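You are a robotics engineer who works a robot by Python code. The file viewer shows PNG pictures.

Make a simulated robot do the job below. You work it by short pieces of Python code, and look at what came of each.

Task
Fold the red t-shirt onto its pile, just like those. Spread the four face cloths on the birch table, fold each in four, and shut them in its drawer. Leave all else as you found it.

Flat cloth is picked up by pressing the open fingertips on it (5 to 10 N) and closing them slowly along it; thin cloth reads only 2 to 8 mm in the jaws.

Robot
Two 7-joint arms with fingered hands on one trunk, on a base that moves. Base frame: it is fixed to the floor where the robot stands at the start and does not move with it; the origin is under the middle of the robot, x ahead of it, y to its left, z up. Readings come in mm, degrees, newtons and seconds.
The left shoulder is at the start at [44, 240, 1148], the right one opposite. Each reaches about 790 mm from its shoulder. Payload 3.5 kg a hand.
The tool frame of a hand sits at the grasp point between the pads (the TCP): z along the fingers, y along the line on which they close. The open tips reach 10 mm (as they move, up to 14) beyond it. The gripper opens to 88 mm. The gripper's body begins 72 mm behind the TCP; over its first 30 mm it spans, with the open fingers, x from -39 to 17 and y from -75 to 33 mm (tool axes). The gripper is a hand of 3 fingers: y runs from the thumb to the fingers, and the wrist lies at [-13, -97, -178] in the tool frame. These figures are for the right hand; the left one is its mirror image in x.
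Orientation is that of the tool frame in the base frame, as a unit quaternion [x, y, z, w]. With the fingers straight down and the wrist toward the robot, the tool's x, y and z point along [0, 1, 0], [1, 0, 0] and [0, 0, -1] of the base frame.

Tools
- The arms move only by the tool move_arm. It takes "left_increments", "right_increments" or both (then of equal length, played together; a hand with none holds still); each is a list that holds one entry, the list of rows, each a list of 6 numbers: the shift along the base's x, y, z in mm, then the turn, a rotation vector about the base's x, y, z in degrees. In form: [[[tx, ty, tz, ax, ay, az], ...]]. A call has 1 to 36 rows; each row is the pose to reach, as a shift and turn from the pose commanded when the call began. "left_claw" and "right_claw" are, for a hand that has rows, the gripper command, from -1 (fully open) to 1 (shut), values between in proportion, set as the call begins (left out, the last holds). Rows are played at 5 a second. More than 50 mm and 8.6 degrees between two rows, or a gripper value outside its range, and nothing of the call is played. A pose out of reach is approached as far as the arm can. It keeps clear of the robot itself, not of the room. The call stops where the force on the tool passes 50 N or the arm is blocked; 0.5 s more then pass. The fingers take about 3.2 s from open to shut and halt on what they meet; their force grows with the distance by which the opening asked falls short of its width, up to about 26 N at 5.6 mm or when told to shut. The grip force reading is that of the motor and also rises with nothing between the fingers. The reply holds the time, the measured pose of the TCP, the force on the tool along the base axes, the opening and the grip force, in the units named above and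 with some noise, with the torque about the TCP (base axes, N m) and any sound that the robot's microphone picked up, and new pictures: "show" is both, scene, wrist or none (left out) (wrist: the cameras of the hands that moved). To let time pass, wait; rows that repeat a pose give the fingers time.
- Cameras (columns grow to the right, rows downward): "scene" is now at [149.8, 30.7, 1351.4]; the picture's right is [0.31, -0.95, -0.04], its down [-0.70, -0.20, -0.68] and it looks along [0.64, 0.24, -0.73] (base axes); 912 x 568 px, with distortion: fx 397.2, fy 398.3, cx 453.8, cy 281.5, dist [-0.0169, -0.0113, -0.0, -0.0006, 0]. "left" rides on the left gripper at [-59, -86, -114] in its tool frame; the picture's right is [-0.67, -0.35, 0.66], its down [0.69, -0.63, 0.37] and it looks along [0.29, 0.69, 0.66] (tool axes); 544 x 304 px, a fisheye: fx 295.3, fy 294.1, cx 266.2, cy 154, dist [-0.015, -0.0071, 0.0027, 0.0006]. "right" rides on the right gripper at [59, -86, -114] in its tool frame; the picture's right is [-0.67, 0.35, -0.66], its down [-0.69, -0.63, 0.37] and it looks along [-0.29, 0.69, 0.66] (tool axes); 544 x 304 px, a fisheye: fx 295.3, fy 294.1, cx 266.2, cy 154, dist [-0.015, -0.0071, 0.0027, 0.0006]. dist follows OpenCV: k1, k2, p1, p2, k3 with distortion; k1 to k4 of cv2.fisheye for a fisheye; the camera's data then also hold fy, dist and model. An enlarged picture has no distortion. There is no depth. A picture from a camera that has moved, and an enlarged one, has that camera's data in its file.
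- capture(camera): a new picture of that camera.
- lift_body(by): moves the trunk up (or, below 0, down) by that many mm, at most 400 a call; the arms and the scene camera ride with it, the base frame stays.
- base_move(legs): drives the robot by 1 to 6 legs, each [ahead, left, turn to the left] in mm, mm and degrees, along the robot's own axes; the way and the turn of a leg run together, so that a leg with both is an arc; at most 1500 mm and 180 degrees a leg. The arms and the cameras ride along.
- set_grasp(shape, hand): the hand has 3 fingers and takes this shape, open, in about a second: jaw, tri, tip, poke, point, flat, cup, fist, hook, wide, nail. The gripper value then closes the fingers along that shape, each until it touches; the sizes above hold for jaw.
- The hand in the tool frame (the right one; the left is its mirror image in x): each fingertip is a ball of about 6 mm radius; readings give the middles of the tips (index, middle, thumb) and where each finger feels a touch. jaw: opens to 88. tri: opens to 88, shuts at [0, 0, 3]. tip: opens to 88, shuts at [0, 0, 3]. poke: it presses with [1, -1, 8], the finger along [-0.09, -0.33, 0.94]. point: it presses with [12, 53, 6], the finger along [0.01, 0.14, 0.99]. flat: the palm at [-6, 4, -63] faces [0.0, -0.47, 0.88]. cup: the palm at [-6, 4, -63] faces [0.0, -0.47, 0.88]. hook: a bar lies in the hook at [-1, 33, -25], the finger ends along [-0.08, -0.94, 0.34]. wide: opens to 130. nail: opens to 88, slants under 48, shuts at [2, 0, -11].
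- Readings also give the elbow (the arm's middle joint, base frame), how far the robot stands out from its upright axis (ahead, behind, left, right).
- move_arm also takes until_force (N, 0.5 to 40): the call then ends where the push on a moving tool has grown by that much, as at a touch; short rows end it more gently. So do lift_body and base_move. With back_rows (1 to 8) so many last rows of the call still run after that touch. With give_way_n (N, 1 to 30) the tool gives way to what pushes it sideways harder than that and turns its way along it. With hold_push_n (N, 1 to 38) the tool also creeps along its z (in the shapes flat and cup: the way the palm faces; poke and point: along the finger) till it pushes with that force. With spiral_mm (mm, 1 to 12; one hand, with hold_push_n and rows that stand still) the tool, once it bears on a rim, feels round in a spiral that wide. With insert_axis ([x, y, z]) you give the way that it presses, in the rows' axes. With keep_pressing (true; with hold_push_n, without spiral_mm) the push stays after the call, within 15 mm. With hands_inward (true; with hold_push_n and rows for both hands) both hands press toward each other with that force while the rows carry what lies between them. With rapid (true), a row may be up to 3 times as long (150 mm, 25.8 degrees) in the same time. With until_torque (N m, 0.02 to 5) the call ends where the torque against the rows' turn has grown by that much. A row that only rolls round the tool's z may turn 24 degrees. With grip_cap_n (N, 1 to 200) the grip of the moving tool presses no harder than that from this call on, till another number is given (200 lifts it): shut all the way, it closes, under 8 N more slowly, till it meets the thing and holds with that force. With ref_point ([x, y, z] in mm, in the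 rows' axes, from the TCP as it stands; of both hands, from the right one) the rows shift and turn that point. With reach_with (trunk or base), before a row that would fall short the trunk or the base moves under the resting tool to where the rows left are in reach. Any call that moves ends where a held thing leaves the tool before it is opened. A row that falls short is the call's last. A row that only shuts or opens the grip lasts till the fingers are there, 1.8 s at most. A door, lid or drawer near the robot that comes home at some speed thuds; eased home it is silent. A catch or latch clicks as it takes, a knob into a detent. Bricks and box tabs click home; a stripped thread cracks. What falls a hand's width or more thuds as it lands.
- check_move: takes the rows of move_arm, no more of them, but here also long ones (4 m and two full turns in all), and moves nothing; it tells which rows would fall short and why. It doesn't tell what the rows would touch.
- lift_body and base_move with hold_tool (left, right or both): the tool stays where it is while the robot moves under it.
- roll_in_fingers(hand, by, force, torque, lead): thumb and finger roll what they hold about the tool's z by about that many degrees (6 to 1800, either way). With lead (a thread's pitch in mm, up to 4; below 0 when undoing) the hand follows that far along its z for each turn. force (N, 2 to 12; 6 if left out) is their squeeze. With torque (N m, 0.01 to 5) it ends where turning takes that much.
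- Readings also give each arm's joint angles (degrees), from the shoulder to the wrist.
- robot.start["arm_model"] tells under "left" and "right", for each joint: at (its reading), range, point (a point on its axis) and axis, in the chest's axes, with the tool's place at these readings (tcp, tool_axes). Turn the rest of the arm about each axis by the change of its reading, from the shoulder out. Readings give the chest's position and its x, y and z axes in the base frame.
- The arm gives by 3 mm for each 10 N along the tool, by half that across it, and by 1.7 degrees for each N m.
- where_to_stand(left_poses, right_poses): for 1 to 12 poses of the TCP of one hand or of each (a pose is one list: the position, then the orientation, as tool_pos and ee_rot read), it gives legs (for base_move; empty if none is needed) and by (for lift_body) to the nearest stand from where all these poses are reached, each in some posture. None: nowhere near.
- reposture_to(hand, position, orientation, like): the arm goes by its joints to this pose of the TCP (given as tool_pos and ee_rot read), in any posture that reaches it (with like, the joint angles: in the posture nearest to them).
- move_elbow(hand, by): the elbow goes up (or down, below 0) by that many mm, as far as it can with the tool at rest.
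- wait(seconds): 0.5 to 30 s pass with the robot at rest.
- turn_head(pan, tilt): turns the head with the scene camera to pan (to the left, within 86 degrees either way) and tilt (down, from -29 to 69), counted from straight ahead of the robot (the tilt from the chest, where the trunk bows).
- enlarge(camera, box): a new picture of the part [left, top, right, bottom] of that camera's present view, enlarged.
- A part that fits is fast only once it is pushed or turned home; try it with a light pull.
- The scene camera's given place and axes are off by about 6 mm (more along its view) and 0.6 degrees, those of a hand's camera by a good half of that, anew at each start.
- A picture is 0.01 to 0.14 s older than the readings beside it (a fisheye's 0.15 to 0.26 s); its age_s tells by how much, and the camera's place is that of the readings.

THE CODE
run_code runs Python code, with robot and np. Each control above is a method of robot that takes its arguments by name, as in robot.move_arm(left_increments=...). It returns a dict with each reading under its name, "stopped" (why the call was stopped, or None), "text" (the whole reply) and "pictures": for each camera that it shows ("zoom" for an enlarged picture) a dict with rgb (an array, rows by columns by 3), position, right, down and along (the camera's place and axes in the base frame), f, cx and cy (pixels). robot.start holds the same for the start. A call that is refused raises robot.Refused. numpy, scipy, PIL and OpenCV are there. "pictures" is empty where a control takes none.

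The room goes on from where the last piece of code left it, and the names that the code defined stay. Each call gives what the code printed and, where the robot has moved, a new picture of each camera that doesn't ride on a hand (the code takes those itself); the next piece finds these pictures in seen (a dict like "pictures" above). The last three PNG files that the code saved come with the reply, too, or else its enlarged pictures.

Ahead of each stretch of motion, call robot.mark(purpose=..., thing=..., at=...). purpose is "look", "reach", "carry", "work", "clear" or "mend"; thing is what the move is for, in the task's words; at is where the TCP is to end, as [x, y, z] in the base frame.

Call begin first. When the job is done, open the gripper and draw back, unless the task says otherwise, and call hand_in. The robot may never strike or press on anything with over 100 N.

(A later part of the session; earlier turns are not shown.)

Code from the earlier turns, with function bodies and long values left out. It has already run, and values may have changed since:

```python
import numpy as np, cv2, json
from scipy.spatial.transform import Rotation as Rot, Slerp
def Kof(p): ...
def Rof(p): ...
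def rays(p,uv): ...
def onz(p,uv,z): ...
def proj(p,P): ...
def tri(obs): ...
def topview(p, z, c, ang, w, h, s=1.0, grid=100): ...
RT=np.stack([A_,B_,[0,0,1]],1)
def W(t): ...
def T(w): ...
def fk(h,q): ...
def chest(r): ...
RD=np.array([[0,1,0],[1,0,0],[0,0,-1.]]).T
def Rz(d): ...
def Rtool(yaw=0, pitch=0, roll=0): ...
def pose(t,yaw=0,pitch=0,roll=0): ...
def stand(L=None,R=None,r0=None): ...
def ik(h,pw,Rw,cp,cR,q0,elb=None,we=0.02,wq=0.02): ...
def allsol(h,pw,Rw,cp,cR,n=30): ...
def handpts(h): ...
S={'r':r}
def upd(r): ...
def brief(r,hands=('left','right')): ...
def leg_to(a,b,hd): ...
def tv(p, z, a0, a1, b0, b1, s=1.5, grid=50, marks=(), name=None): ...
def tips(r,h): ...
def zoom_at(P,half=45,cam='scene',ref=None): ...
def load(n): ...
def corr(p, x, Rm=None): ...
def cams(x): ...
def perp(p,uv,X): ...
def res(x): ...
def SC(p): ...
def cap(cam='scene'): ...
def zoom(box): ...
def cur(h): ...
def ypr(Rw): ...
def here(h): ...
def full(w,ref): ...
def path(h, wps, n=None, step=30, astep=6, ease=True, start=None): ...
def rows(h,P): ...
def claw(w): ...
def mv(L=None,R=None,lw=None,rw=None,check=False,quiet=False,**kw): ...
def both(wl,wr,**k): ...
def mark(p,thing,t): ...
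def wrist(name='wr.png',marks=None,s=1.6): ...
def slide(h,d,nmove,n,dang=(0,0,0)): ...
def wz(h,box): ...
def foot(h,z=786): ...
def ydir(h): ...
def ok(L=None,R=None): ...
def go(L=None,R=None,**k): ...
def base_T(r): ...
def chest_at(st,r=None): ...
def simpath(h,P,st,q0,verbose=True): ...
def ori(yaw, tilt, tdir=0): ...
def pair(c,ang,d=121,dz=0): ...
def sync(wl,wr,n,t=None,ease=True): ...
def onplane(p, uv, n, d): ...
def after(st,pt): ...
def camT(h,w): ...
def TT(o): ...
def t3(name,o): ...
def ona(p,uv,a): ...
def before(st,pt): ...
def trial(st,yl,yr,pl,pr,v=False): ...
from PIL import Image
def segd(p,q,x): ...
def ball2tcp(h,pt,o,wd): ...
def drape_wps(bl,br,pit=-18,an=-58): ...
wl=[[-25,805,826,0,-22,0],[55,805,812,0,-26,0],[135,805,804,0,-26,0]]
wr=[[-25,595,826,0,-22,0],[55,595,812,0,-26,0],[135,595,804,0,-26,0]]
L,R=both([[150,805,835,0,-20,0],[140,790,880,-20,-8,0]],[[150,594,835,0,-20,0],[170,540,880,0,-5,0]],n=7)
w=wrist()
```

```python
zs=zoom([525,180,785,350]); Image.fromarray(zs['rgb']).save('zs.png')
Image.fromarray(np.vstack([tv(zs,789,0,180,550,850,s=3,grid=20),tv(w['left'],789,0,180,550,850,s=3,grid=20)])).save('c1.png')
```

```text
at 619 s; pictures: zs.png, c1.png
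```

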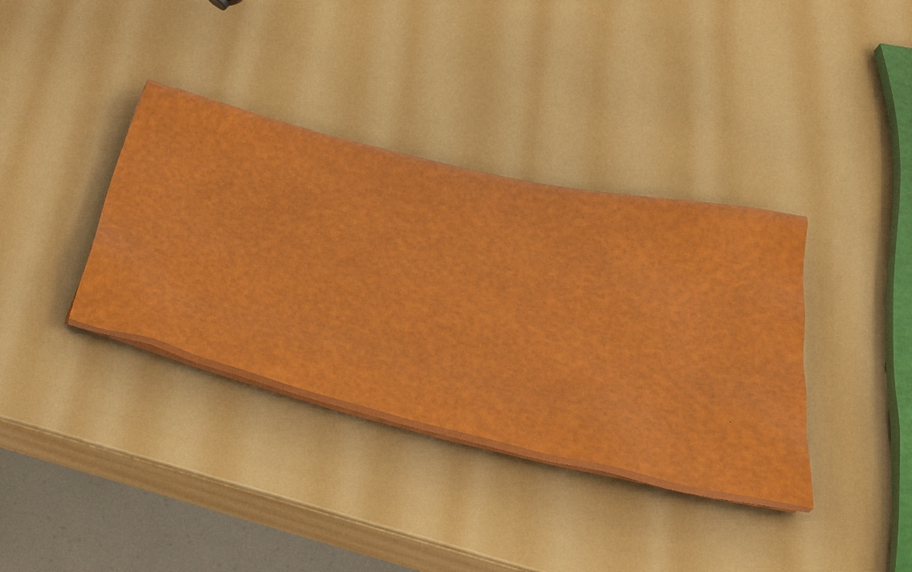

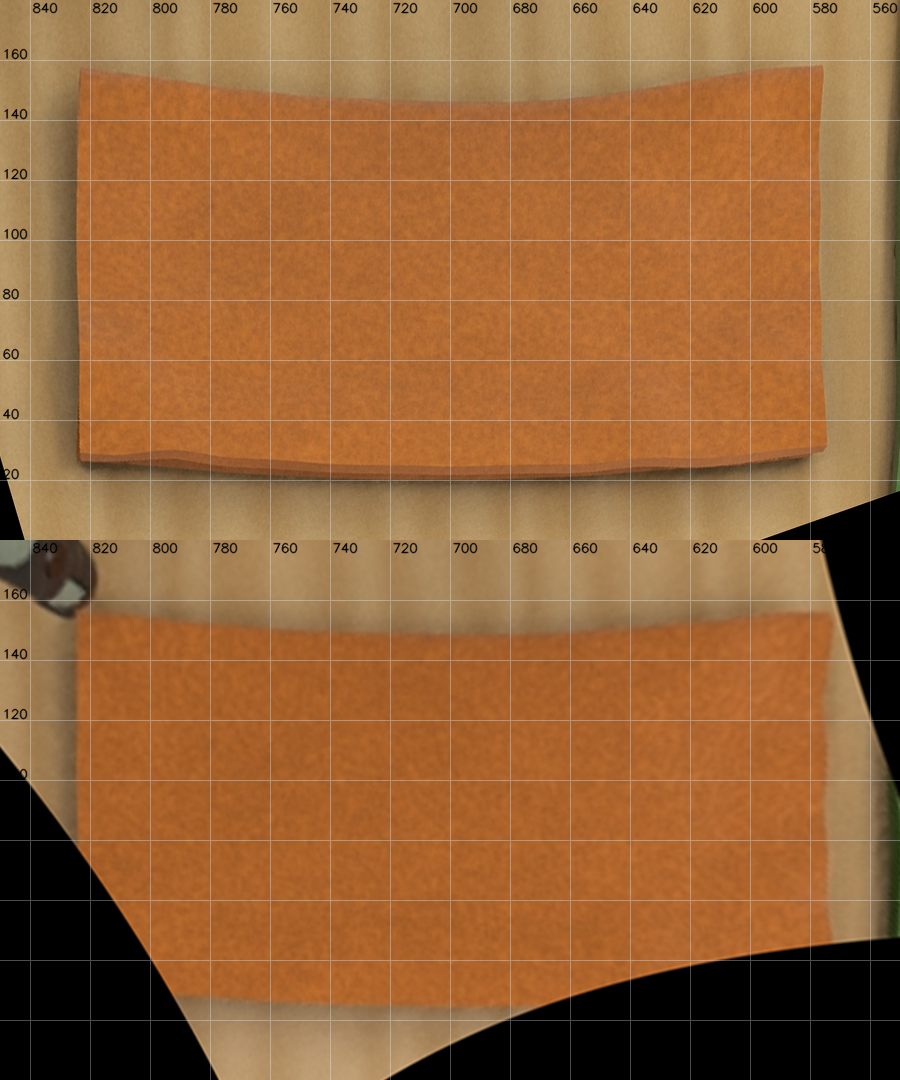

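```python
def pair(c,psi,d,z,pit=1,dy=9,rl=18):
    lv=np.array([-np.sin(np.radians(psi)),np.cos(np.radians(psi))])
    pl=np.array(c[:2])+lv*d/2; pr=np.array(c[:2])-lv*d/2
    def oo(s):
        M=Rz(psi)@Rot.from_euler('y',-pit,degrees=True).as_matrix()@Rz(-s*dy)@Rot.from_euler('x',-s*rl,degrees=True).as_matrix()
        return list(ypr(RT@M@RD))
    return [*pl,z,*oo(1)],[*pr,z,*oo(-1)]
print(np.round(pair((84,700),-90,94,797),1), np.round(pair((84,700),0,94,797,pit=-20),1))
a_,b_=pair((84,700),-90,94,797); print(camT('left',a_).round(),camT('right',b_).round())
for h,w_,sx in (('left',a_,-1),('right',b_,1)):
    print((np.array([[5*sx,26,2],[-9*sx,26,3],[0,-26,1]])@Rtool(*w_[3:]).T@RT+w_[:3]).round(1))
stn=base_T(S['r'])
for psi in (-90,90):
    W_=[pair((110,700),psi*0.5,170,875),pair((84,700),psi,100,850),pair((84,700),psi,94,797),pair((80,700),psi,94,860),pair((50,700),psi*0.6,94,915,-4),pair((-10,700),psi*0.2,94,920,-12),pair((-58,700),0,94,900,-18),pair((-60,700),0,94,850,-18),pair((-20,700),0,94,828,-22),pair((120,700),0,94,812,-26)]
    L,R=sync([x[0] for x in W_],[x[1] for x in W_],n=36)
    print(psi); mv(L,R,check=True)
    for h,P in (('left',L),('right',R)):
        o=simpath(h,P,stn,S['r'][h+'_joint angles'],verbose=False); i=int(np.argmin(P[:20,2])); print(h,o[i][0].round(),o[i][3].round(),round(max(x[1] for x in o),1),[round(x[3][2]) for x in o][::4])
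```

```text
[[131.  700.  797.  -99.    1.  -17.8]
 [ 37.  700.  797.  -81.    1.   17.8]] [[ 84.  747.  797.   -9.6 -19.7 -21.3]
 [ 84.  653.  797.    9.6 -19.7  21.3]]
[124. 790. 922.] [ 44. 790. 922.]
[[121.6 675.2 797.1]
 [134.5 673.  791.8]
 [134.8 725.7 795.6]]
[[ 46.4 675.2 797.1]
 [ 33.5 673.  791.8]
 [ 33.2 725.7 795.6]]
-90
left hand would fall short: row 11, 12, 13, 14, 15, 16, 17 (row 11: the arm is stretched; short by 16.0 mm and 10.0 degrees; another posture of the arm reaches the last pose; with reach_with the robot looks for a place from which the rows are in reach)
right hand would fall short: row 10, 11, 12, 13, 14, 15, 16, 17, 18, 19, 20, 21, 22, 23, 24, 25, 26, 27, 28, 29, 30, 31, 32, 33, 34, 35 (row 10: the arm would meet the robot's body; short by 17.0 mm and 12.0 degrees; another posture of the arm reaches the last pose; with reach_with the robot looks for a place from which the rows are in reach)
left [ 101.    3.  -52.   11.  140. -107.  -37.] [ -90.  886. 1008.] 183.3 [963, 947, 985, 1034, 1045, 1078, 1099, 1058, 1038]
right [ 151.    9. -145.   93.  150.  -66.  170.] [-137.  661. 1223.] 32.8 [1009, 1010, 1290, 1259, 1275, 1319, 1291, 1225, 1165]
90
left hand would fall short: row 12, 13, 14, 15, 16, 17, 18, 19, 20 (row 12: the arm would meet the robot's body; short by 19.0 mm and 14.0 degrees; another posture of the arm reaches the last pose; with reach_with the robot looks for a place from which the rows are in reach)
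left [  55.  -21.  -26.   82.   21. -155.  170.] [-226.  840.  818.] 58.0 [963, 946, 967, 832, 829, 824, 810, 781, 828]
right [  83.   26.  -36.   42.  134. -119.  -21.] [-53. 501. 952.] 0.0 [1004, 978, 959, 979, 972, 977, 1008, 1005, 968]
at 619 s; pictures: scene
```

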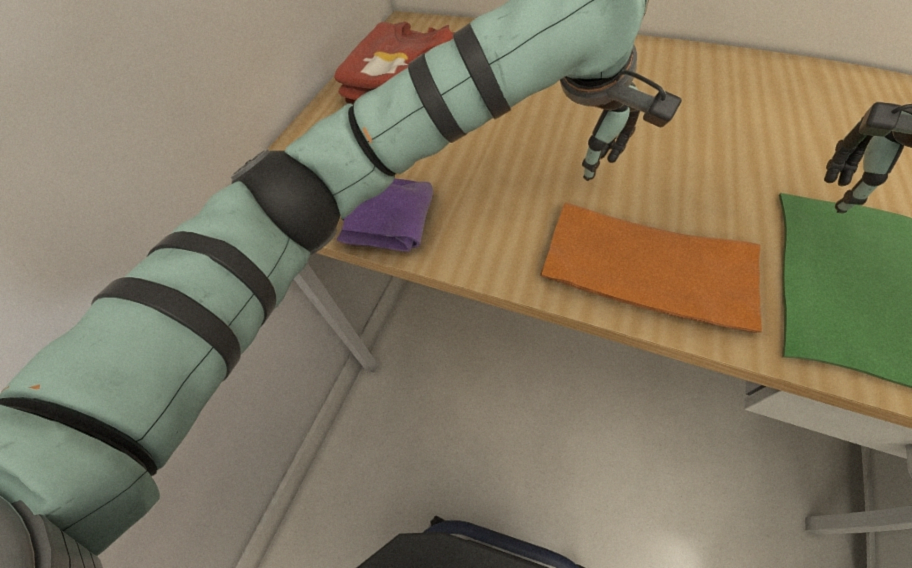

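```python
def fold2_wps(c,psi,bd,d=94,an=-58):
    return [pair((c[0]-4,c[1]),psi,d,855),pair((c[0]*0.55,(c[1]*2+bd)/3),psi*0.65,d,915,-4),pair((-5,bd),psi*0.2,d,922,-11),pair((an,bd),0,d,902,-18),pair((an-3,bd),0,d,850,-18)]
for c in [(118,700)]:
  for psi in (-60,-45,45,60):
    W_=[pair(c,psi*0.6,170,875),pair(c,psi,100,850),pair(c,psi,94,797)]+fold2_wps(c,psi,700)+[pair((-20,700),0,94,828,-22),pair((120,700),0,94,812,-26)]
    L,R=sync([x[0] for x in W_],[x[1] for x in W_],n=36)
    print(c,psi); mv(L,R,check=True)
    for h,P in (('left',L),('right',R)):
        o=simpath(h,P,stn,S['r'][h+'_joint angles'],verbose=False); i=int(np.argmin(P[:20,2])); print('  ',h,o[i][0].round(),o[i][3].round(),round(max(x[1] for x in o),1),[round(x[3][2]) for x in o][::4])
```

```text
(118, 700) -60
right hand would fall short: row 17, 18, 19, 20, 21, 22, 23, 24, 25, 26, 27, 28, 29, 30, 31, 32, 33, 34, 35 (row 17: the arm would meet the robot's body; short by 11.0 mm and 2.0 degrees; another posture of the arm reaches the last pose; with reach_with the robot looks for a place from which the rows are in reach)
   left [ 90.   8. -25.  28. 104. -94. -15.] [-87. 935. 967.] 0.0 [963, 942, 954, 974, 965, 957, 993, 931, 933]
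   right [ 146.   21. -145.  104.  108.  -52.  170.] [-108.  601. 1225.] 22.7 [1008, 1004, 1012, 1237, 1293, 1298, 1267, 1211, 1157]
(118, 700) -45
every row is in reach
   left [ 78.  15. -29.  56.  95. -87.   9.] [-103.  988.  914.] 0.0 [962, 936, 936, 914, 947, 970, 977, 932, 936]
   right [  75.   48.  -62.  117.   76. -125.  166.] [-82. 388. 946.] 0.5 [1007, 998, 993, 946, 980, 959, 922, 871, 874]
(118, 700) 45
every row is in reach
   left [  78.   19.  -58.   97.   68. -130.  159.] [-107. 1001.  906.] 0.0 [963, 940, 925, 926, 939, 941, 915, 850, 871]
   right [ 68.  43. -35.  76. 109. -82.  11.] [-92. 393. 916.] 0.0 [1005, 985, 962, 945, 950, 1008, 1042, 987, 973]
(118, 700) 60
left hand would fall short: row 18, 19, 20, 21, 22, 23, 24, 25, 26, 27, 28, 29, 30 (row 18: the arm would meet the robot's body; short by 18.0 mm and 3.0 degrees; another posture of the arm reaches the last pose; with reach_with the robot looks for a place from which the rows are in reach)
   left [  62.   -7.  -34.   90.   42. -151.  155.] [-178.  896.  828.] 59.5 [963, 943, 935, 837, 840, 831, 805, 790, 837]
   right [ 75.  36. -34.  61. 120. -95.  -4.] [-70. 434. 931.] 0.0 [1005, 983, 961, 958, 955, 992, 1039, 990, 972]
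at 619 s; pictures: scene
```

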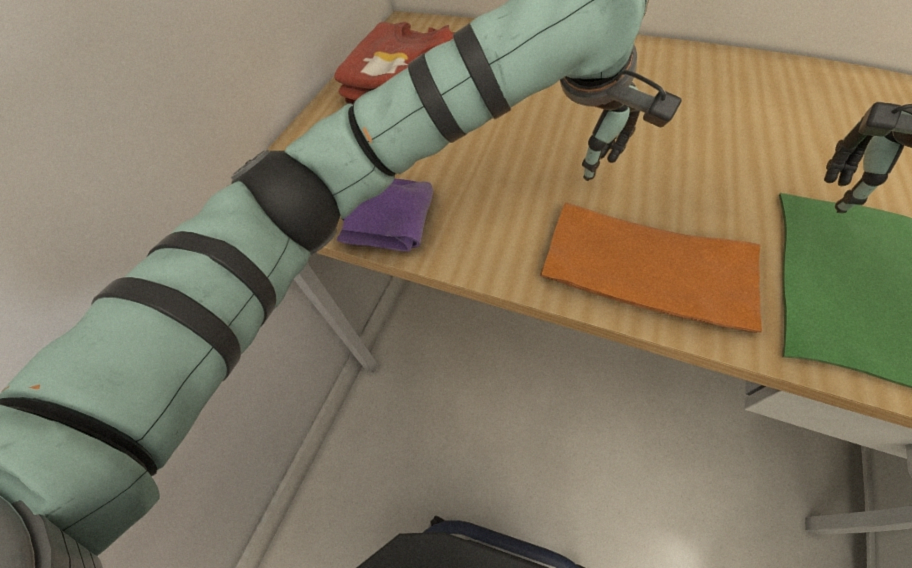

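```python
def pins(c,th,z,d=170,off=22):
    lv=np.array([-np.sin(np.radians(th)),np.cos(np.radians(th))])
    return [*(np.array(c)+lv*d/2),z,th+off-8,1,0],[*(np.array(c)-lv*d/2),z,th+off+8,1,0]
a0,b0=pins((86,700),0,796.2); a1,b1=pins((86,700),0,835)
mark('reach','orange face cloth',b0)
L,R=both([a1,a0],[b1,b0],n=10)
print(min(np.linalg.norm(camT('left',l)-camT('right',r_)) for l,r_ in zip(L,R)))
us=np.arange(1,11)/10; us=0.5*us+0.5*(3*us**2-2*us**3)
PP=[pins((86+36*u,700+6*u),-48*u,796.2) for u in us]
L2=np.array([x[0] for x in PP]); R2=np.array([x[1] for x in PP])
print([round(np.linalg.norm(camT('left',l)-camT('right',r_))) for l,r_ in zip(L2,R2)])
print(camT('left',a0).round(),camT('right',b0).round())
mv(np.vstack([L,L2]),np.vstack([R,R2]),check=True)
```

```text
91.1816130703156
[91, 91, 91, 91, 91, 91, 91, 91, 91, 91]
[ 15. 706. 909.] [-20. 622. 909.]
every row is in reach
at 619 s; pictures: scene
```

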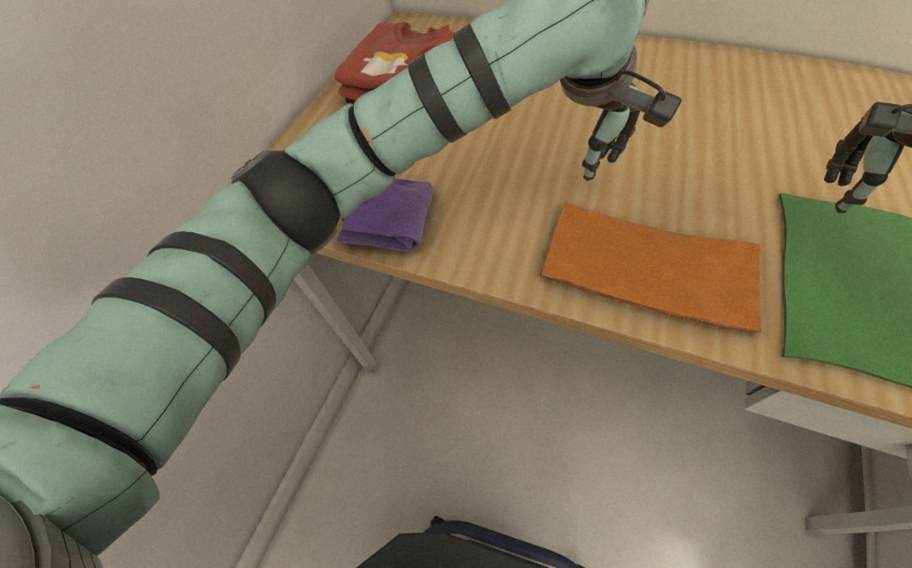

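```python
go(L,R,lw=40,rw=40)
mark('work','orange face cloth',R2[-1])
go(L2,R2)
c2=(122,706)
a_,b_=pair(c2,42,125,850)
L,R=both([[*L2[-1][:2],825,*L2[-1][3:]],a_],[[*R2[-1][:2],825,*R2[-1][3:]],b_],step=25,astep=6)
dd=[round(np.linalg.norm(camT('left',l)-camT('right',r_))) for l,r_ in zip(L,R)]; print(dd)
print([round(np.linalg.norm(l[:3]-r_[:3])) for l,r_ in zip(L,R)])
w=wrist()
```

```text
t 621.6 stopped None
left T [ 85.6 784.9 796.7] F [-0.7  0.6  1.7] w 39.4 gf 0.1 q [  79.   27.  -58.  100.   73. -125.  127.] elb [-107. 1042.  924.]
right T [ 85.6 615.4 796.5] F [0.8 0.  1.9] w 39.8 gf 0.0 q [ 59.  62. -42. 117.  74. -80.  60.] elb [-145.  309.  941.]
base [-482.  741.    0.] 4.4 chest [-420.  743. 1039.] out [620.0, 260.0, 330.0, 530.0]
  > ["left joints allow a turn about the tool's z of: [170.0, -30.0]", "right joints allow a turn about the tool's z of: [60.0, -130.0]"]
t 624.2 stopped None
left T [185.  763.3 796.9] F [0.8 0.8 2.1] w 39.1 gf 0.1 q [ 84.  26. -52.  71.  74. -72.  39.] elb [ -97. 1034.  947.]
right T [ 58.9 649.4 796.6] F [ 1.6 -0.3 -0.3] w 40.1 gf 0.1 q [  72.   47.  -56.  120.   85. -136.  146.] elb [-91. 388. 934.]
base [-482.  741.    0.] 4.4 chest [-420.  743. 1039.] out [720.0, 260.0, 340.0, 440.0]
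  > ["left joints allow a turn about the tool's z of: [50.0, -90.0]", "right joints allow a turn about the tool's z of: [10.0, -190.0]"]
[91, 91, 91, 90, 87, 83, 78, 71, 64, 58, 57, 64, 77, 94, 111]
[170, 170, 169, 166, 160, 152, 142, 130, 117, 107, 101, 101, 107, 116, 125]
at 624 s; pictures: scene, wr.png
```

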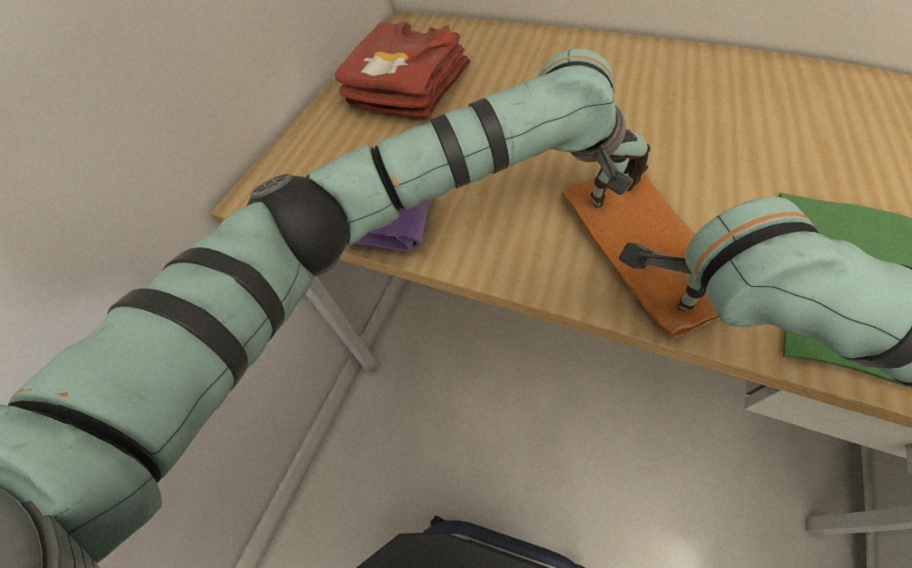

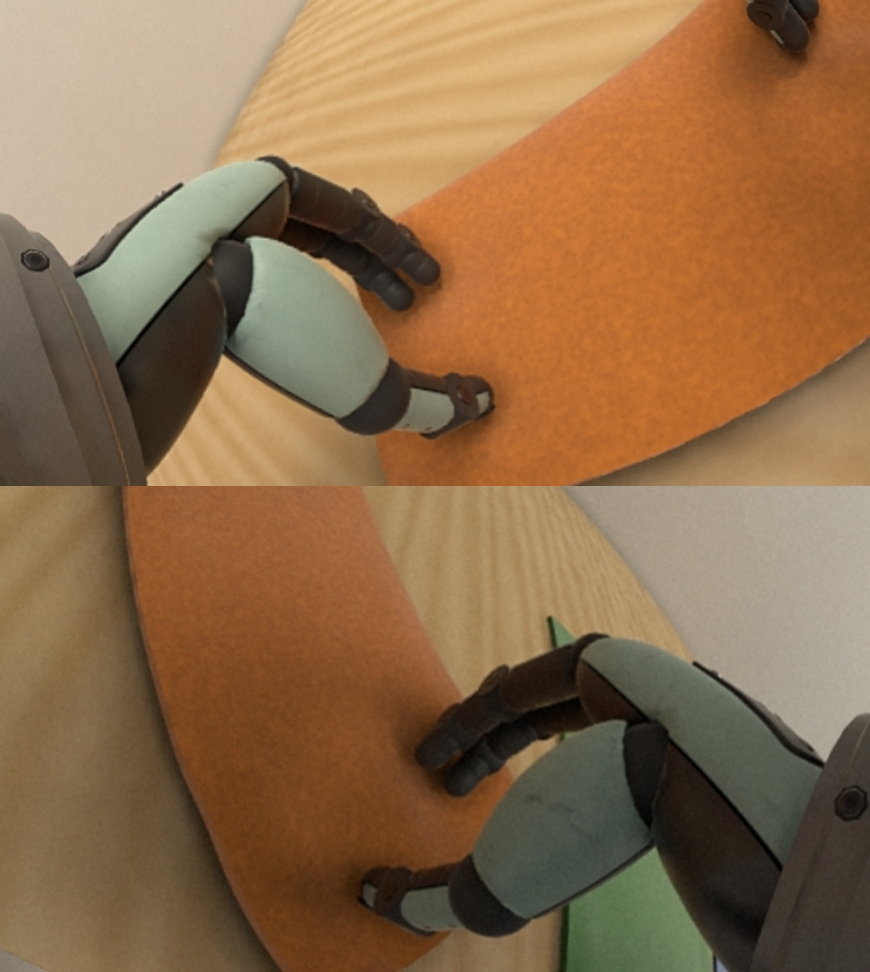

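```python
am,bm=pair(c2,0,150,850,rl=12); a_,b_=pair(c2,42,115,850)
L,R=sync([[*L2[-1][:2],822,*L2[-1][3:]],am,a_],[[*R2[-1][:2],822,*R2[-1][3:]],bm,b_],n=16)
print([round(np.linalg.norm(camT('left',l)-camT('right',r_))) for l,r_ in zip(L,R)])
mark('reach','orange face cloth',b_)
go(L,R,lw=42,rw=42)
w=wrist()
p1=cap('scene')
Image.fromarray(np.hstack([tv(q,789,-30,280,550,860,s=1.8,grid=20) for q in (p1,w['left'],w['right'])])).save('c1.png')
```

```text
[91, 91, 88, 84, 85, 94, 107, 113, 118, 121, 122, 120, 117, 112, 106, 101]
t 628.0 stopped None
left T [ 83.3 748.3 848.9] F [ 0.9  1.3 -1.1] w 41.2 gf 0.1 q [  86.   26.  -60.  103.   80. -130.  161.] elb [ -93. 1028.  960.]
right T [160.3 663.3 849.1] F [ 0.2  0.  -1.5] w 42.8 gf 0.1 q [ 70.  42. -27.  77. 109. -92.  20.] elb [-87. 401. 929.]
base [-482.  741.    0.] 4.4 chest [-420.  743. 1039.] out [690.0, 260.0, 320.0, 450.0]
  > ["left joints allow a turn about the tool's z of: [340.0, -10.0]", "right joints allow a turn about the tool's z of: [140.0, -50.0]"]
at 628 s; pictures: scene, wr.png, c1.png
```

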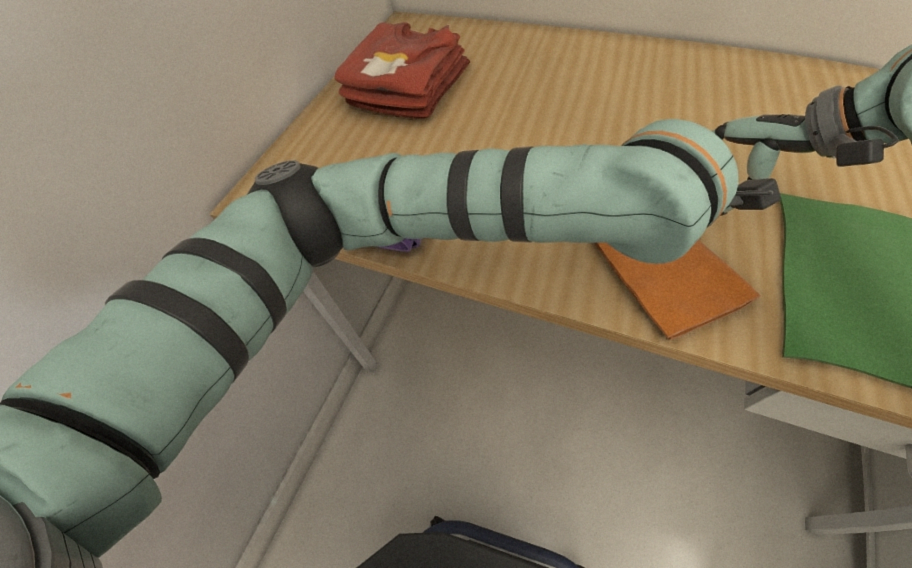

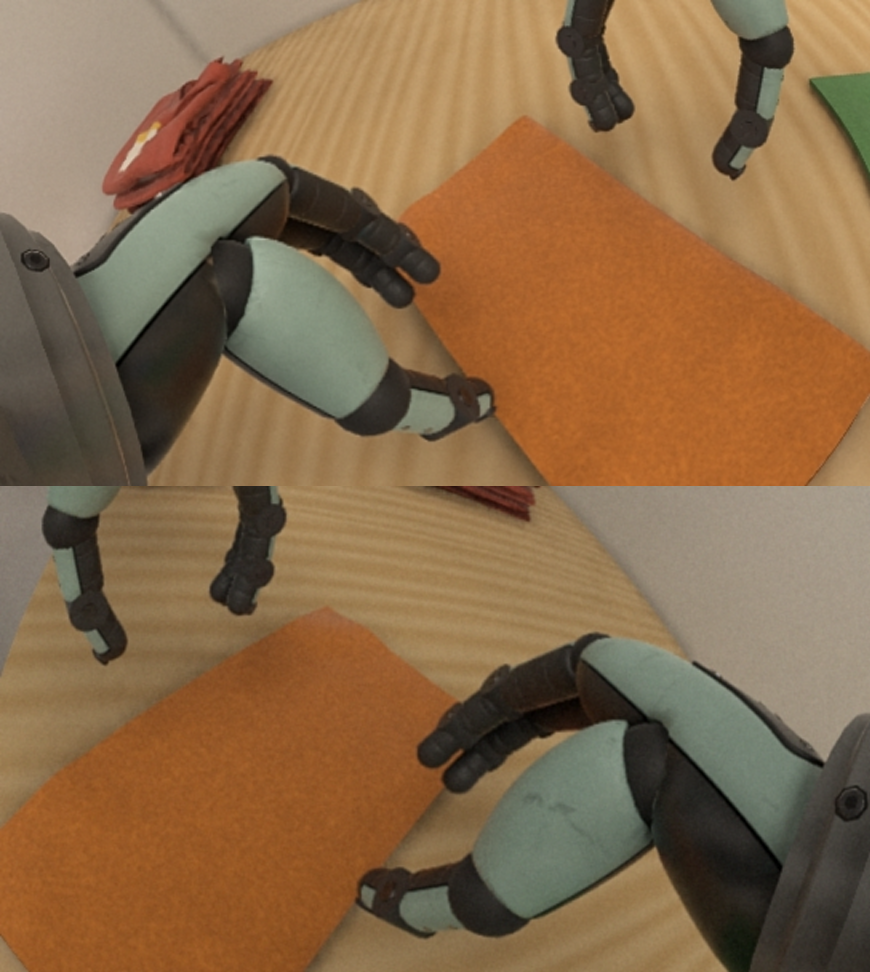

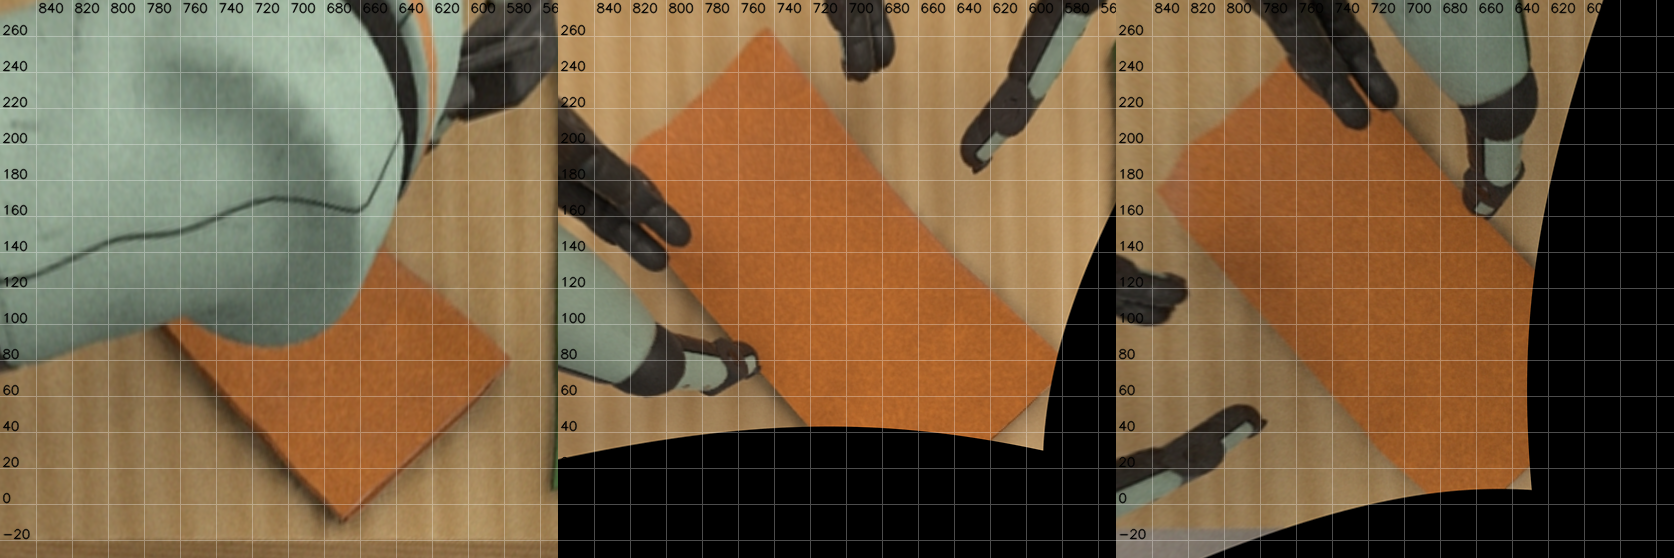

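```python
def pr2(c,psi,z,pit=3,d=92): return pair(c,psi,d,z,pit,dy=11,rl=15)
def fold2_lift(c,psi,bd,an=-58):
    return [pr2((c[0]-4,c[1]),psi,855,2),pr2((c[0]*0.6,(c[1]*2+bd)/3),psi*0.65,915,-4),pr2((0,bd),psi*0.2,922,-11),pr2((an,bd),0,902,-18),pr2((an-3,bd),0,850,-18)]
c2=(122,712); psi=42.4
W_=[pr2(c2,psi,806),pr2(c2,psi,797)]+fold2_lift(c2,psi,712)+[pr2((-20,712),0,828,-22),pr2((130,712),0,812,-26)]
L,R=sync([x[0] for x in W_],[x[1] for x in W_],n=36); mv(L,R,check=True)
a_,b_=pr2(c2,psi,805)
L,R=both([a_],[b_],n=5); go(L,R)
print(T(tips(S['r'],'left')).round(),T(tips(S['r'],'right')).round())
mv(slide('left',[0,0,0],1,4),slide('right',[0,0,0],1,4),hold_push_n=6)
w=wrist()
```

```text
every row is in reach
t 629.2 stopped None
left T [ 91.6 746.2 804.7] F [0.  0.9 0. ] w 41.2 gf 0.2 q [  84.   24.  -64.   98.   72. -125.  155.] elb [ -97. 1018.  940.]
right T [152.6 677.6 805.2] F [ 0.9 -0.2 -1.5] w 42.8 gf 0.2 q [ 65.  39. -28.  81. 101. -85.  15.] elb [-100.  404.  901.]
base [-482.  741.    0.] 4.4 chest [-420.  743. 1039.] out [680.0, 260.0, 320.0, 440.0]
  > ["left joints allow a turn about the tool's z of: [90.0, -10.0]", "right joints allow a turn about the tool's z of: [120.0, -60.0]"]
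[[117. 756. 803.]
 [111. 767. 800.]
 [ 70. 732. 800.]] [[164. 703. 805.]
 [176. 695. 802.]
 [136. 656. 802.]]
t 630.5 stopped None
left T [ 91.8 744.4 798.2] F [-0.7 -0.1  2.2] w 41.4 gf 0.0 q [  83.   23.  -64.   97.   70. -124.  154.] elb [ -99. 1016.  937.]
right T [151.3 679.3 796. ] F [2.8 0.2 3.2] w 42.3 gf 0.0 q [ 64.  39. -28.  80. 100. -84.  14.] elb [-101.  406.  896.]
base [-482.  741.    0.] 4.4 chest [-421.  743. 1040.] out [680.0, 260.0, 320.0, 440.0]
  > ["left joints allow a turn about the tool's z of: [90.0, -30.0]", "right joints allow a turn about the tool's z of: [120.0, -60.0]"]
at 631 s; pictures: scene, wr.png
```

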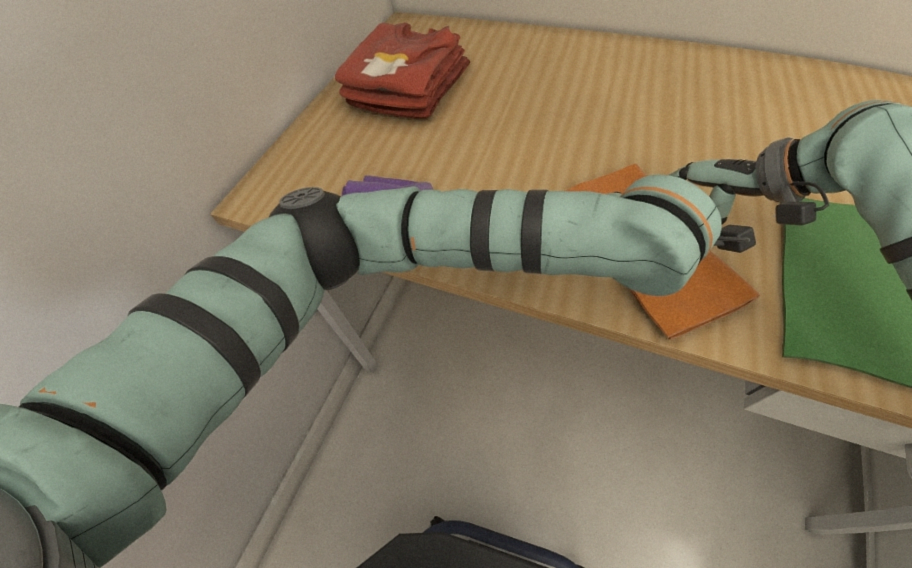

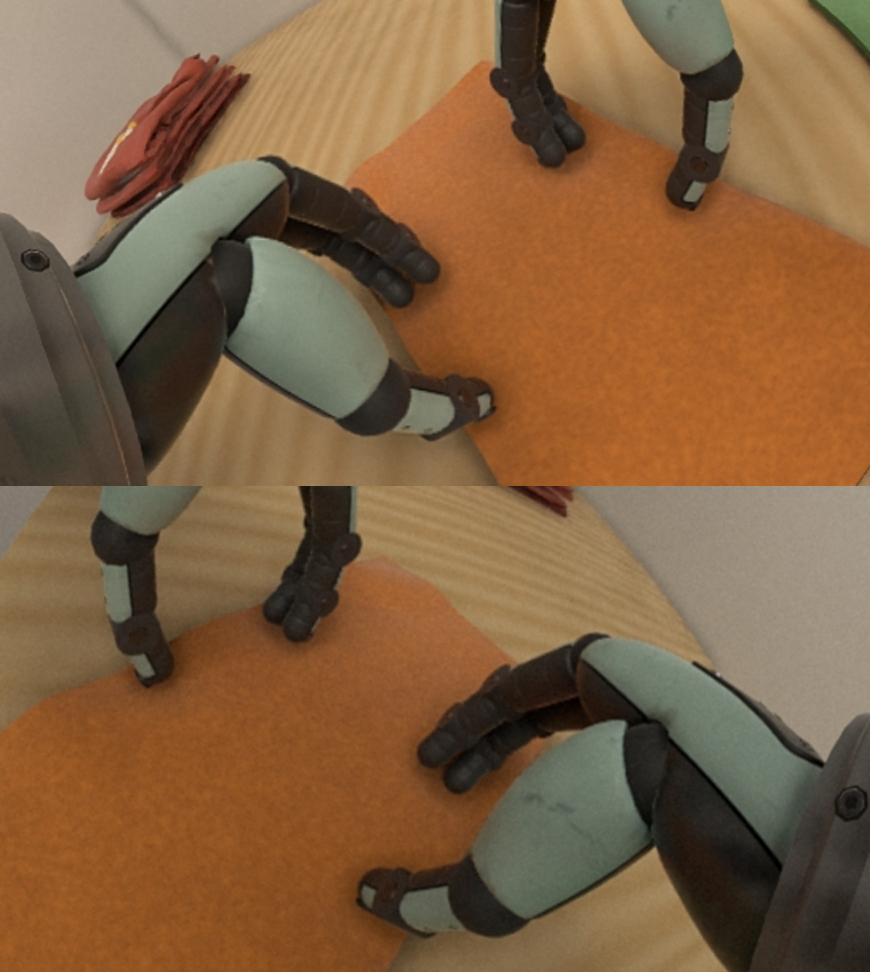

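```python
r=mv(slide('left',[0,0,0],1,9),slide('right',[0,0,0],1,9),lw=0,rw=0,hold_push_n=6)
dnow=np.linalg.norm(here('left')[:2]-here('right')[:2]); print(dnow)
def fold2_lift(c,psi,bd,d,an=-58):
    return [pr2((c[0]-4,c[1]),psi,855,2,d),pr2((c[0]*0.6,(c[1]*2+bd)/3),psi*0.65,915,-4,d),pr2((0,bd),psi*0.2,922,-11,d),pr2((an,bd),0,902,-18,d),pr2((an-3,bd),0,850,-18,d)]
W_=fold2_lift(c2,psi,712,dnow)
L,R=sync([x[0] for x in W_],[x[1] for x in W_],n=18)
mark('work','orange face cloth',R[-1])
go(L,R)
w=wrist()
```

```text
t 634.5 stopped None
left T [ 92.3 744.  796.7] F [-0.3  0.3  5.4] w 0.0 gf 26.1 q [  83.   23.  -64.   96.   70. -123.  154.] elb [ -99. 1015.  936.]
right T [150.  680.7 795.4] F [2.6 0.5 6. ] w 0.0 gf 25.7 q [ 64.  39. -28.  80. 100. -84.  14.] elb [-102.  406.  895.]
base [-482.  741.    0.] 4.4 chest [-422.  743. 1040.] out [670.0, 260.0, 320.0, 440.0]
  > ["left joints allow a turn about the tool's z of: [90.0, -40.0]", "right joints allow a turn about the tool's z of: [120.0, -60.0]"]
85.59982476617581
t 638.5 stopped None
left T [-60.5 754.6 846.7] F [-0.2 -0.9 -0.9] w 0.0 gf 25.9 q [  72.   34.  -45.  124.  100. -120.  122.] elb [-128. 1086.  910.]
right T [-61.  668.7 846.2] F [ 1.1  1.1 -1.6] w 0.0 gf 25.9 q [ 70.  65. -46. 137. 100. -98. 115.] elb [-126.  312.  983.]
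base [-482.  741.    0.] 4.4 chest [-420.  743. 1039.] out [480.0, 260.0, 390.0, 520.0]
  > ["left joints allow a turn about the tool's z of: [130.0, -90.0]", "right joints allow a turn about the tool's z of: [100.0, -120.0]"]
at 639 s; pictures: scene, wr.png
```

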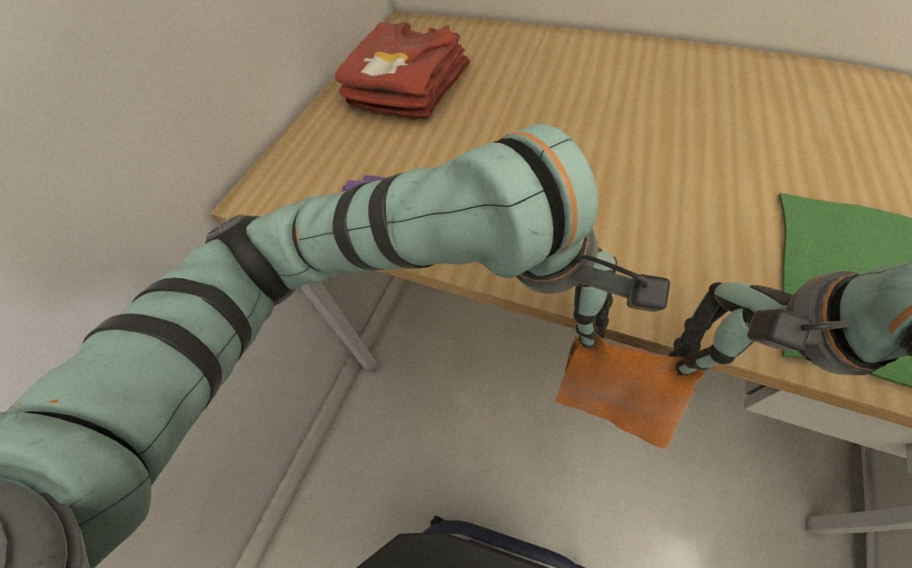

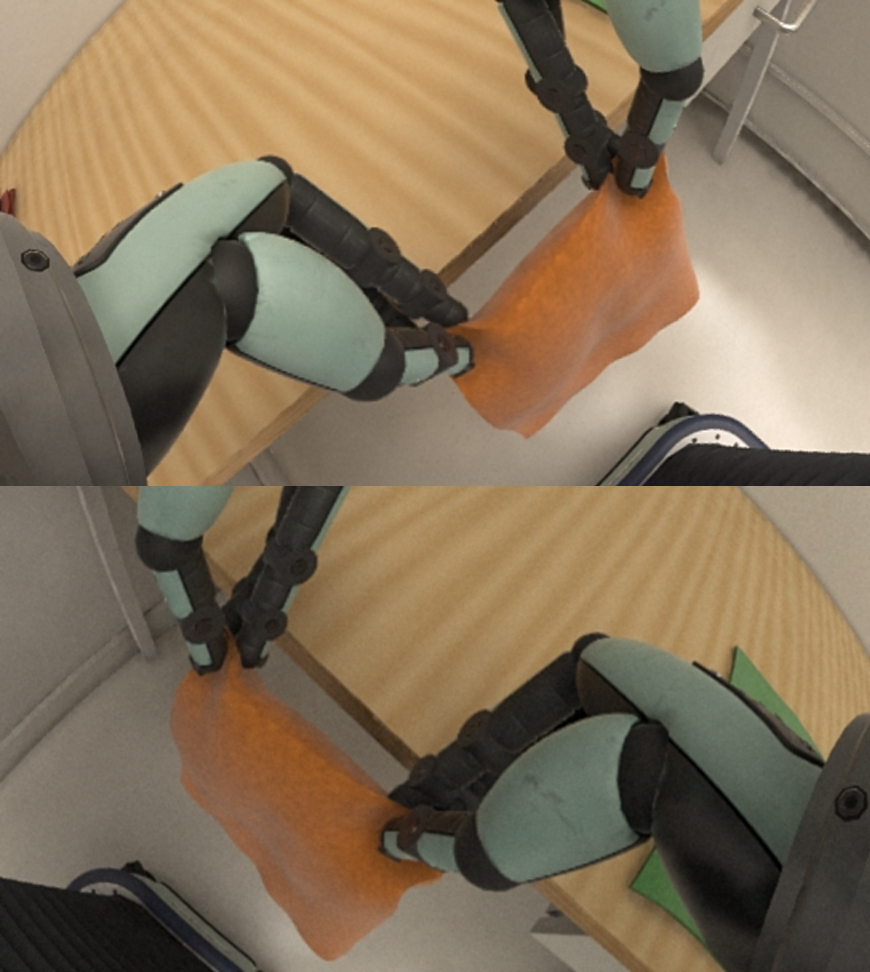

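```python
W_=[pr2((-58,860),0,845,-18,dnow),pr2((-40,908),0,836,-20,dnow),pr2((10,912),0,822,-23,dnow),pr2((70,912),0,815,-26,dnow),pr2((135,912),0,811,-26,dnow)]
L,R=sync([x[0] for x in W_],[x[1] for x in W_],n=17)
o=simpath('left',L,stn,S['r']['left_joint angles'],verbose=False); print([x[3].round().tolist() for x in o][::2])
mark('work','orange face cloth',R[-1])
go(L,R)
w=wrist('wr0.png')
```

```text
[[-133.0, 1098.0, 907.0], [-153.0, 1129.0, 904.0], [-181.0, 1165.0, 902.0], [-218.0, 1197.0, 901.0], [-241.0, 1211.0, 897.0], [-209.0, 1185.0, 893.0], [-175.0, 1155.0, 899.0], [-150.0, 1128.0, 907.0], [-132.0, 1106.0, 919.0]]
t 643.1 stopped None
left T [135.6 955.2 810.9] F [ 0.2 -1.4  0.4] w 0.0 gf 26.1 q [  70.   37.  -22.   70.  102. -116.   61.] elb [-135. 1110.  918.]
right T [135.4 869.8 811.4] F [ 0.6  2.1 -1.2] w 0.0 gf 25.8 q [ 92.  16. -51.  54.  95. -92.  82.] elb [-55. 574. 976.]
base [-482.  741.    0.] 4.4 chest [-419.  745. 1039.] out [700.0, 260.0, 420.0, 300.0]
  > ["left joints allow a turn about the tool's z of: [60.0, -90.0]", "right joints allow a turn about the tool's z of: [30.0, -60.0]"]
at 643 s; pictures: scene, wr0.png
```

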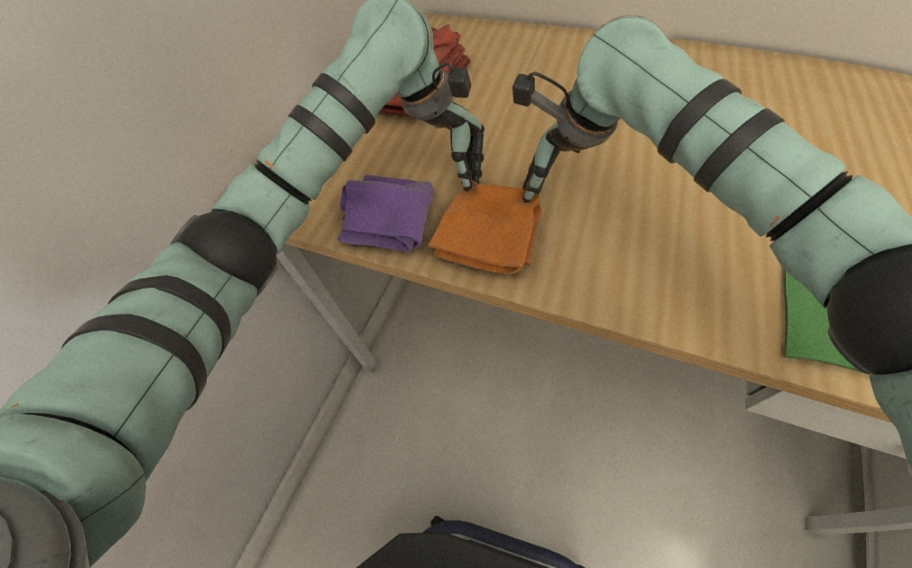

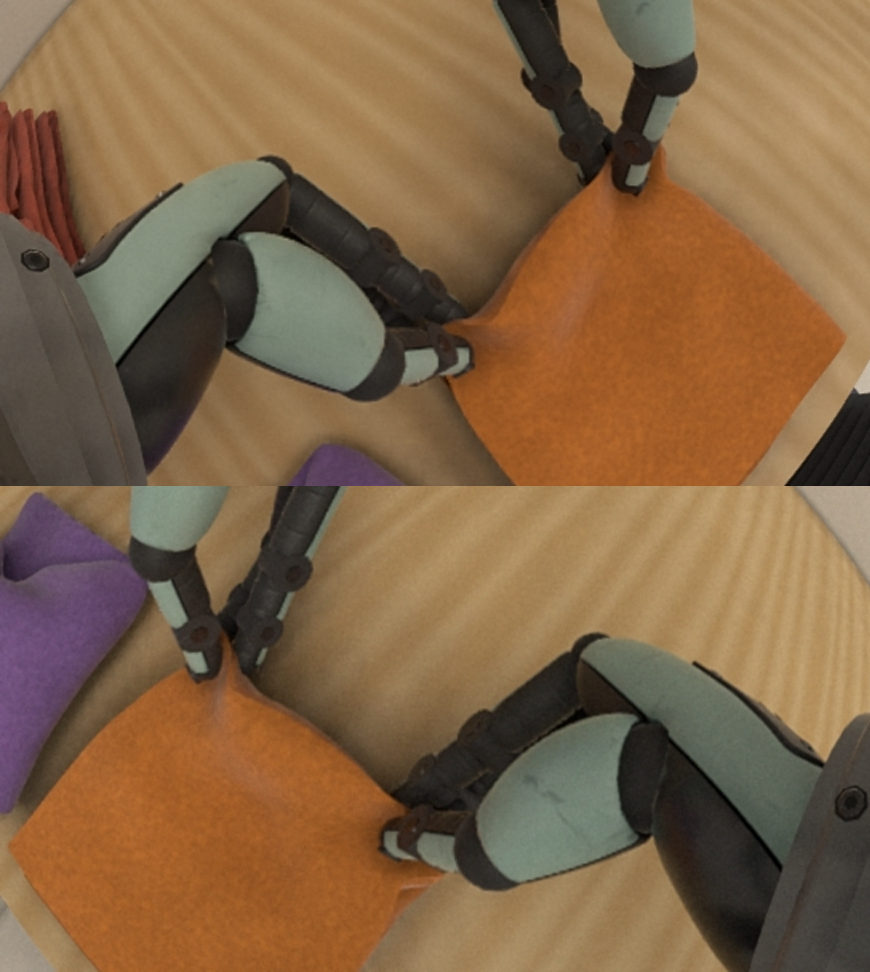

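```python
mark('clear','orange face cloth',[150,860,870])
mv(slide('left',[6,2,7],5,6),slide('right',[6,-2,7],5,6),lw=40,rw=40)
l0=here('left'); r0=here('right')
L,R=both([[150,965,845,*l0[3:]],[90,1040,880,-8,0,-8],[25,1082,860,-5,18,0]],[[150,858,845,*r0[3:]],[130,800,900,14,-8,22],[110,760,960,18,0,35]],n=14)
o=simpath('left',L,stn,S['r']['left_joint angles'],verbose=False); print([int(x[3][1]) for x in o])
mark('mend','purple face cloth',L[-1])
go(L,R,lw=40,rw=46)
w=wrist()
zs=zoom([320,160,570,290]); Image.fromarray(zs['rgb']).save('zs.png')
```

```text
t 644.6 stopped None
left T [141.7 956.8 818.3] F [-0.  -1.6 -2. ] w 40.1 gf 0.1 q [  72.   37.  -22.   68.  103. -117.   61.] elb [-130. 1108.  925.]
right T [141.4 867.6 817.9] F [ 1.3  1.2 -2.5] w 40.3 gf 0.1 q [ 93.  16. -51.  52.  96. -93.  80.] elb [-54. 576. 981.]
base [-482.  741.    0.] 4.4 chest [-419.  745. 1039.] out [700.0, 260.0, 420.0, 300.0]
  > ["left joints allow a turn about the tool's z of: [50.0, -80.0]", "right joints allow a turn about the tool's z of: [30.0, -60.0]"]
[1104, 1104, 1109, 1122, 1139, 1158, 1176, 1189, 1197, 1203, 1206, 1205, 1203, 1199]
t 647.8 stopped None
left T [  24.3 1082.3  859.7] F [ 0.9 -0.1  0.2] w 40.0 gf 0.2 q [ 24.  48.  10. 131.  68. -93.  50.] elb [-334. 1210.  834.]
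right T [109.5 759.3 960.6] F [ 2.1  0.5 -3.7] w 45.2 gf 0.0 q [ 78.  46. -34. 102.  93. -83.  85.] elb [-74. 396. 972.]
base [-482.  741.    0.] 4.4 chest [-421.  744. 1039.] out [650.0, 260.0, 540.0, 450.0]
  > ["left joints allow a turn about the tool's z of: [280.0, -120.0]", "right joints allow a turn about the tool's z of: [100.0, -120.0]"]
at 648 s; pictures: scene, wr.png, zs.png
```

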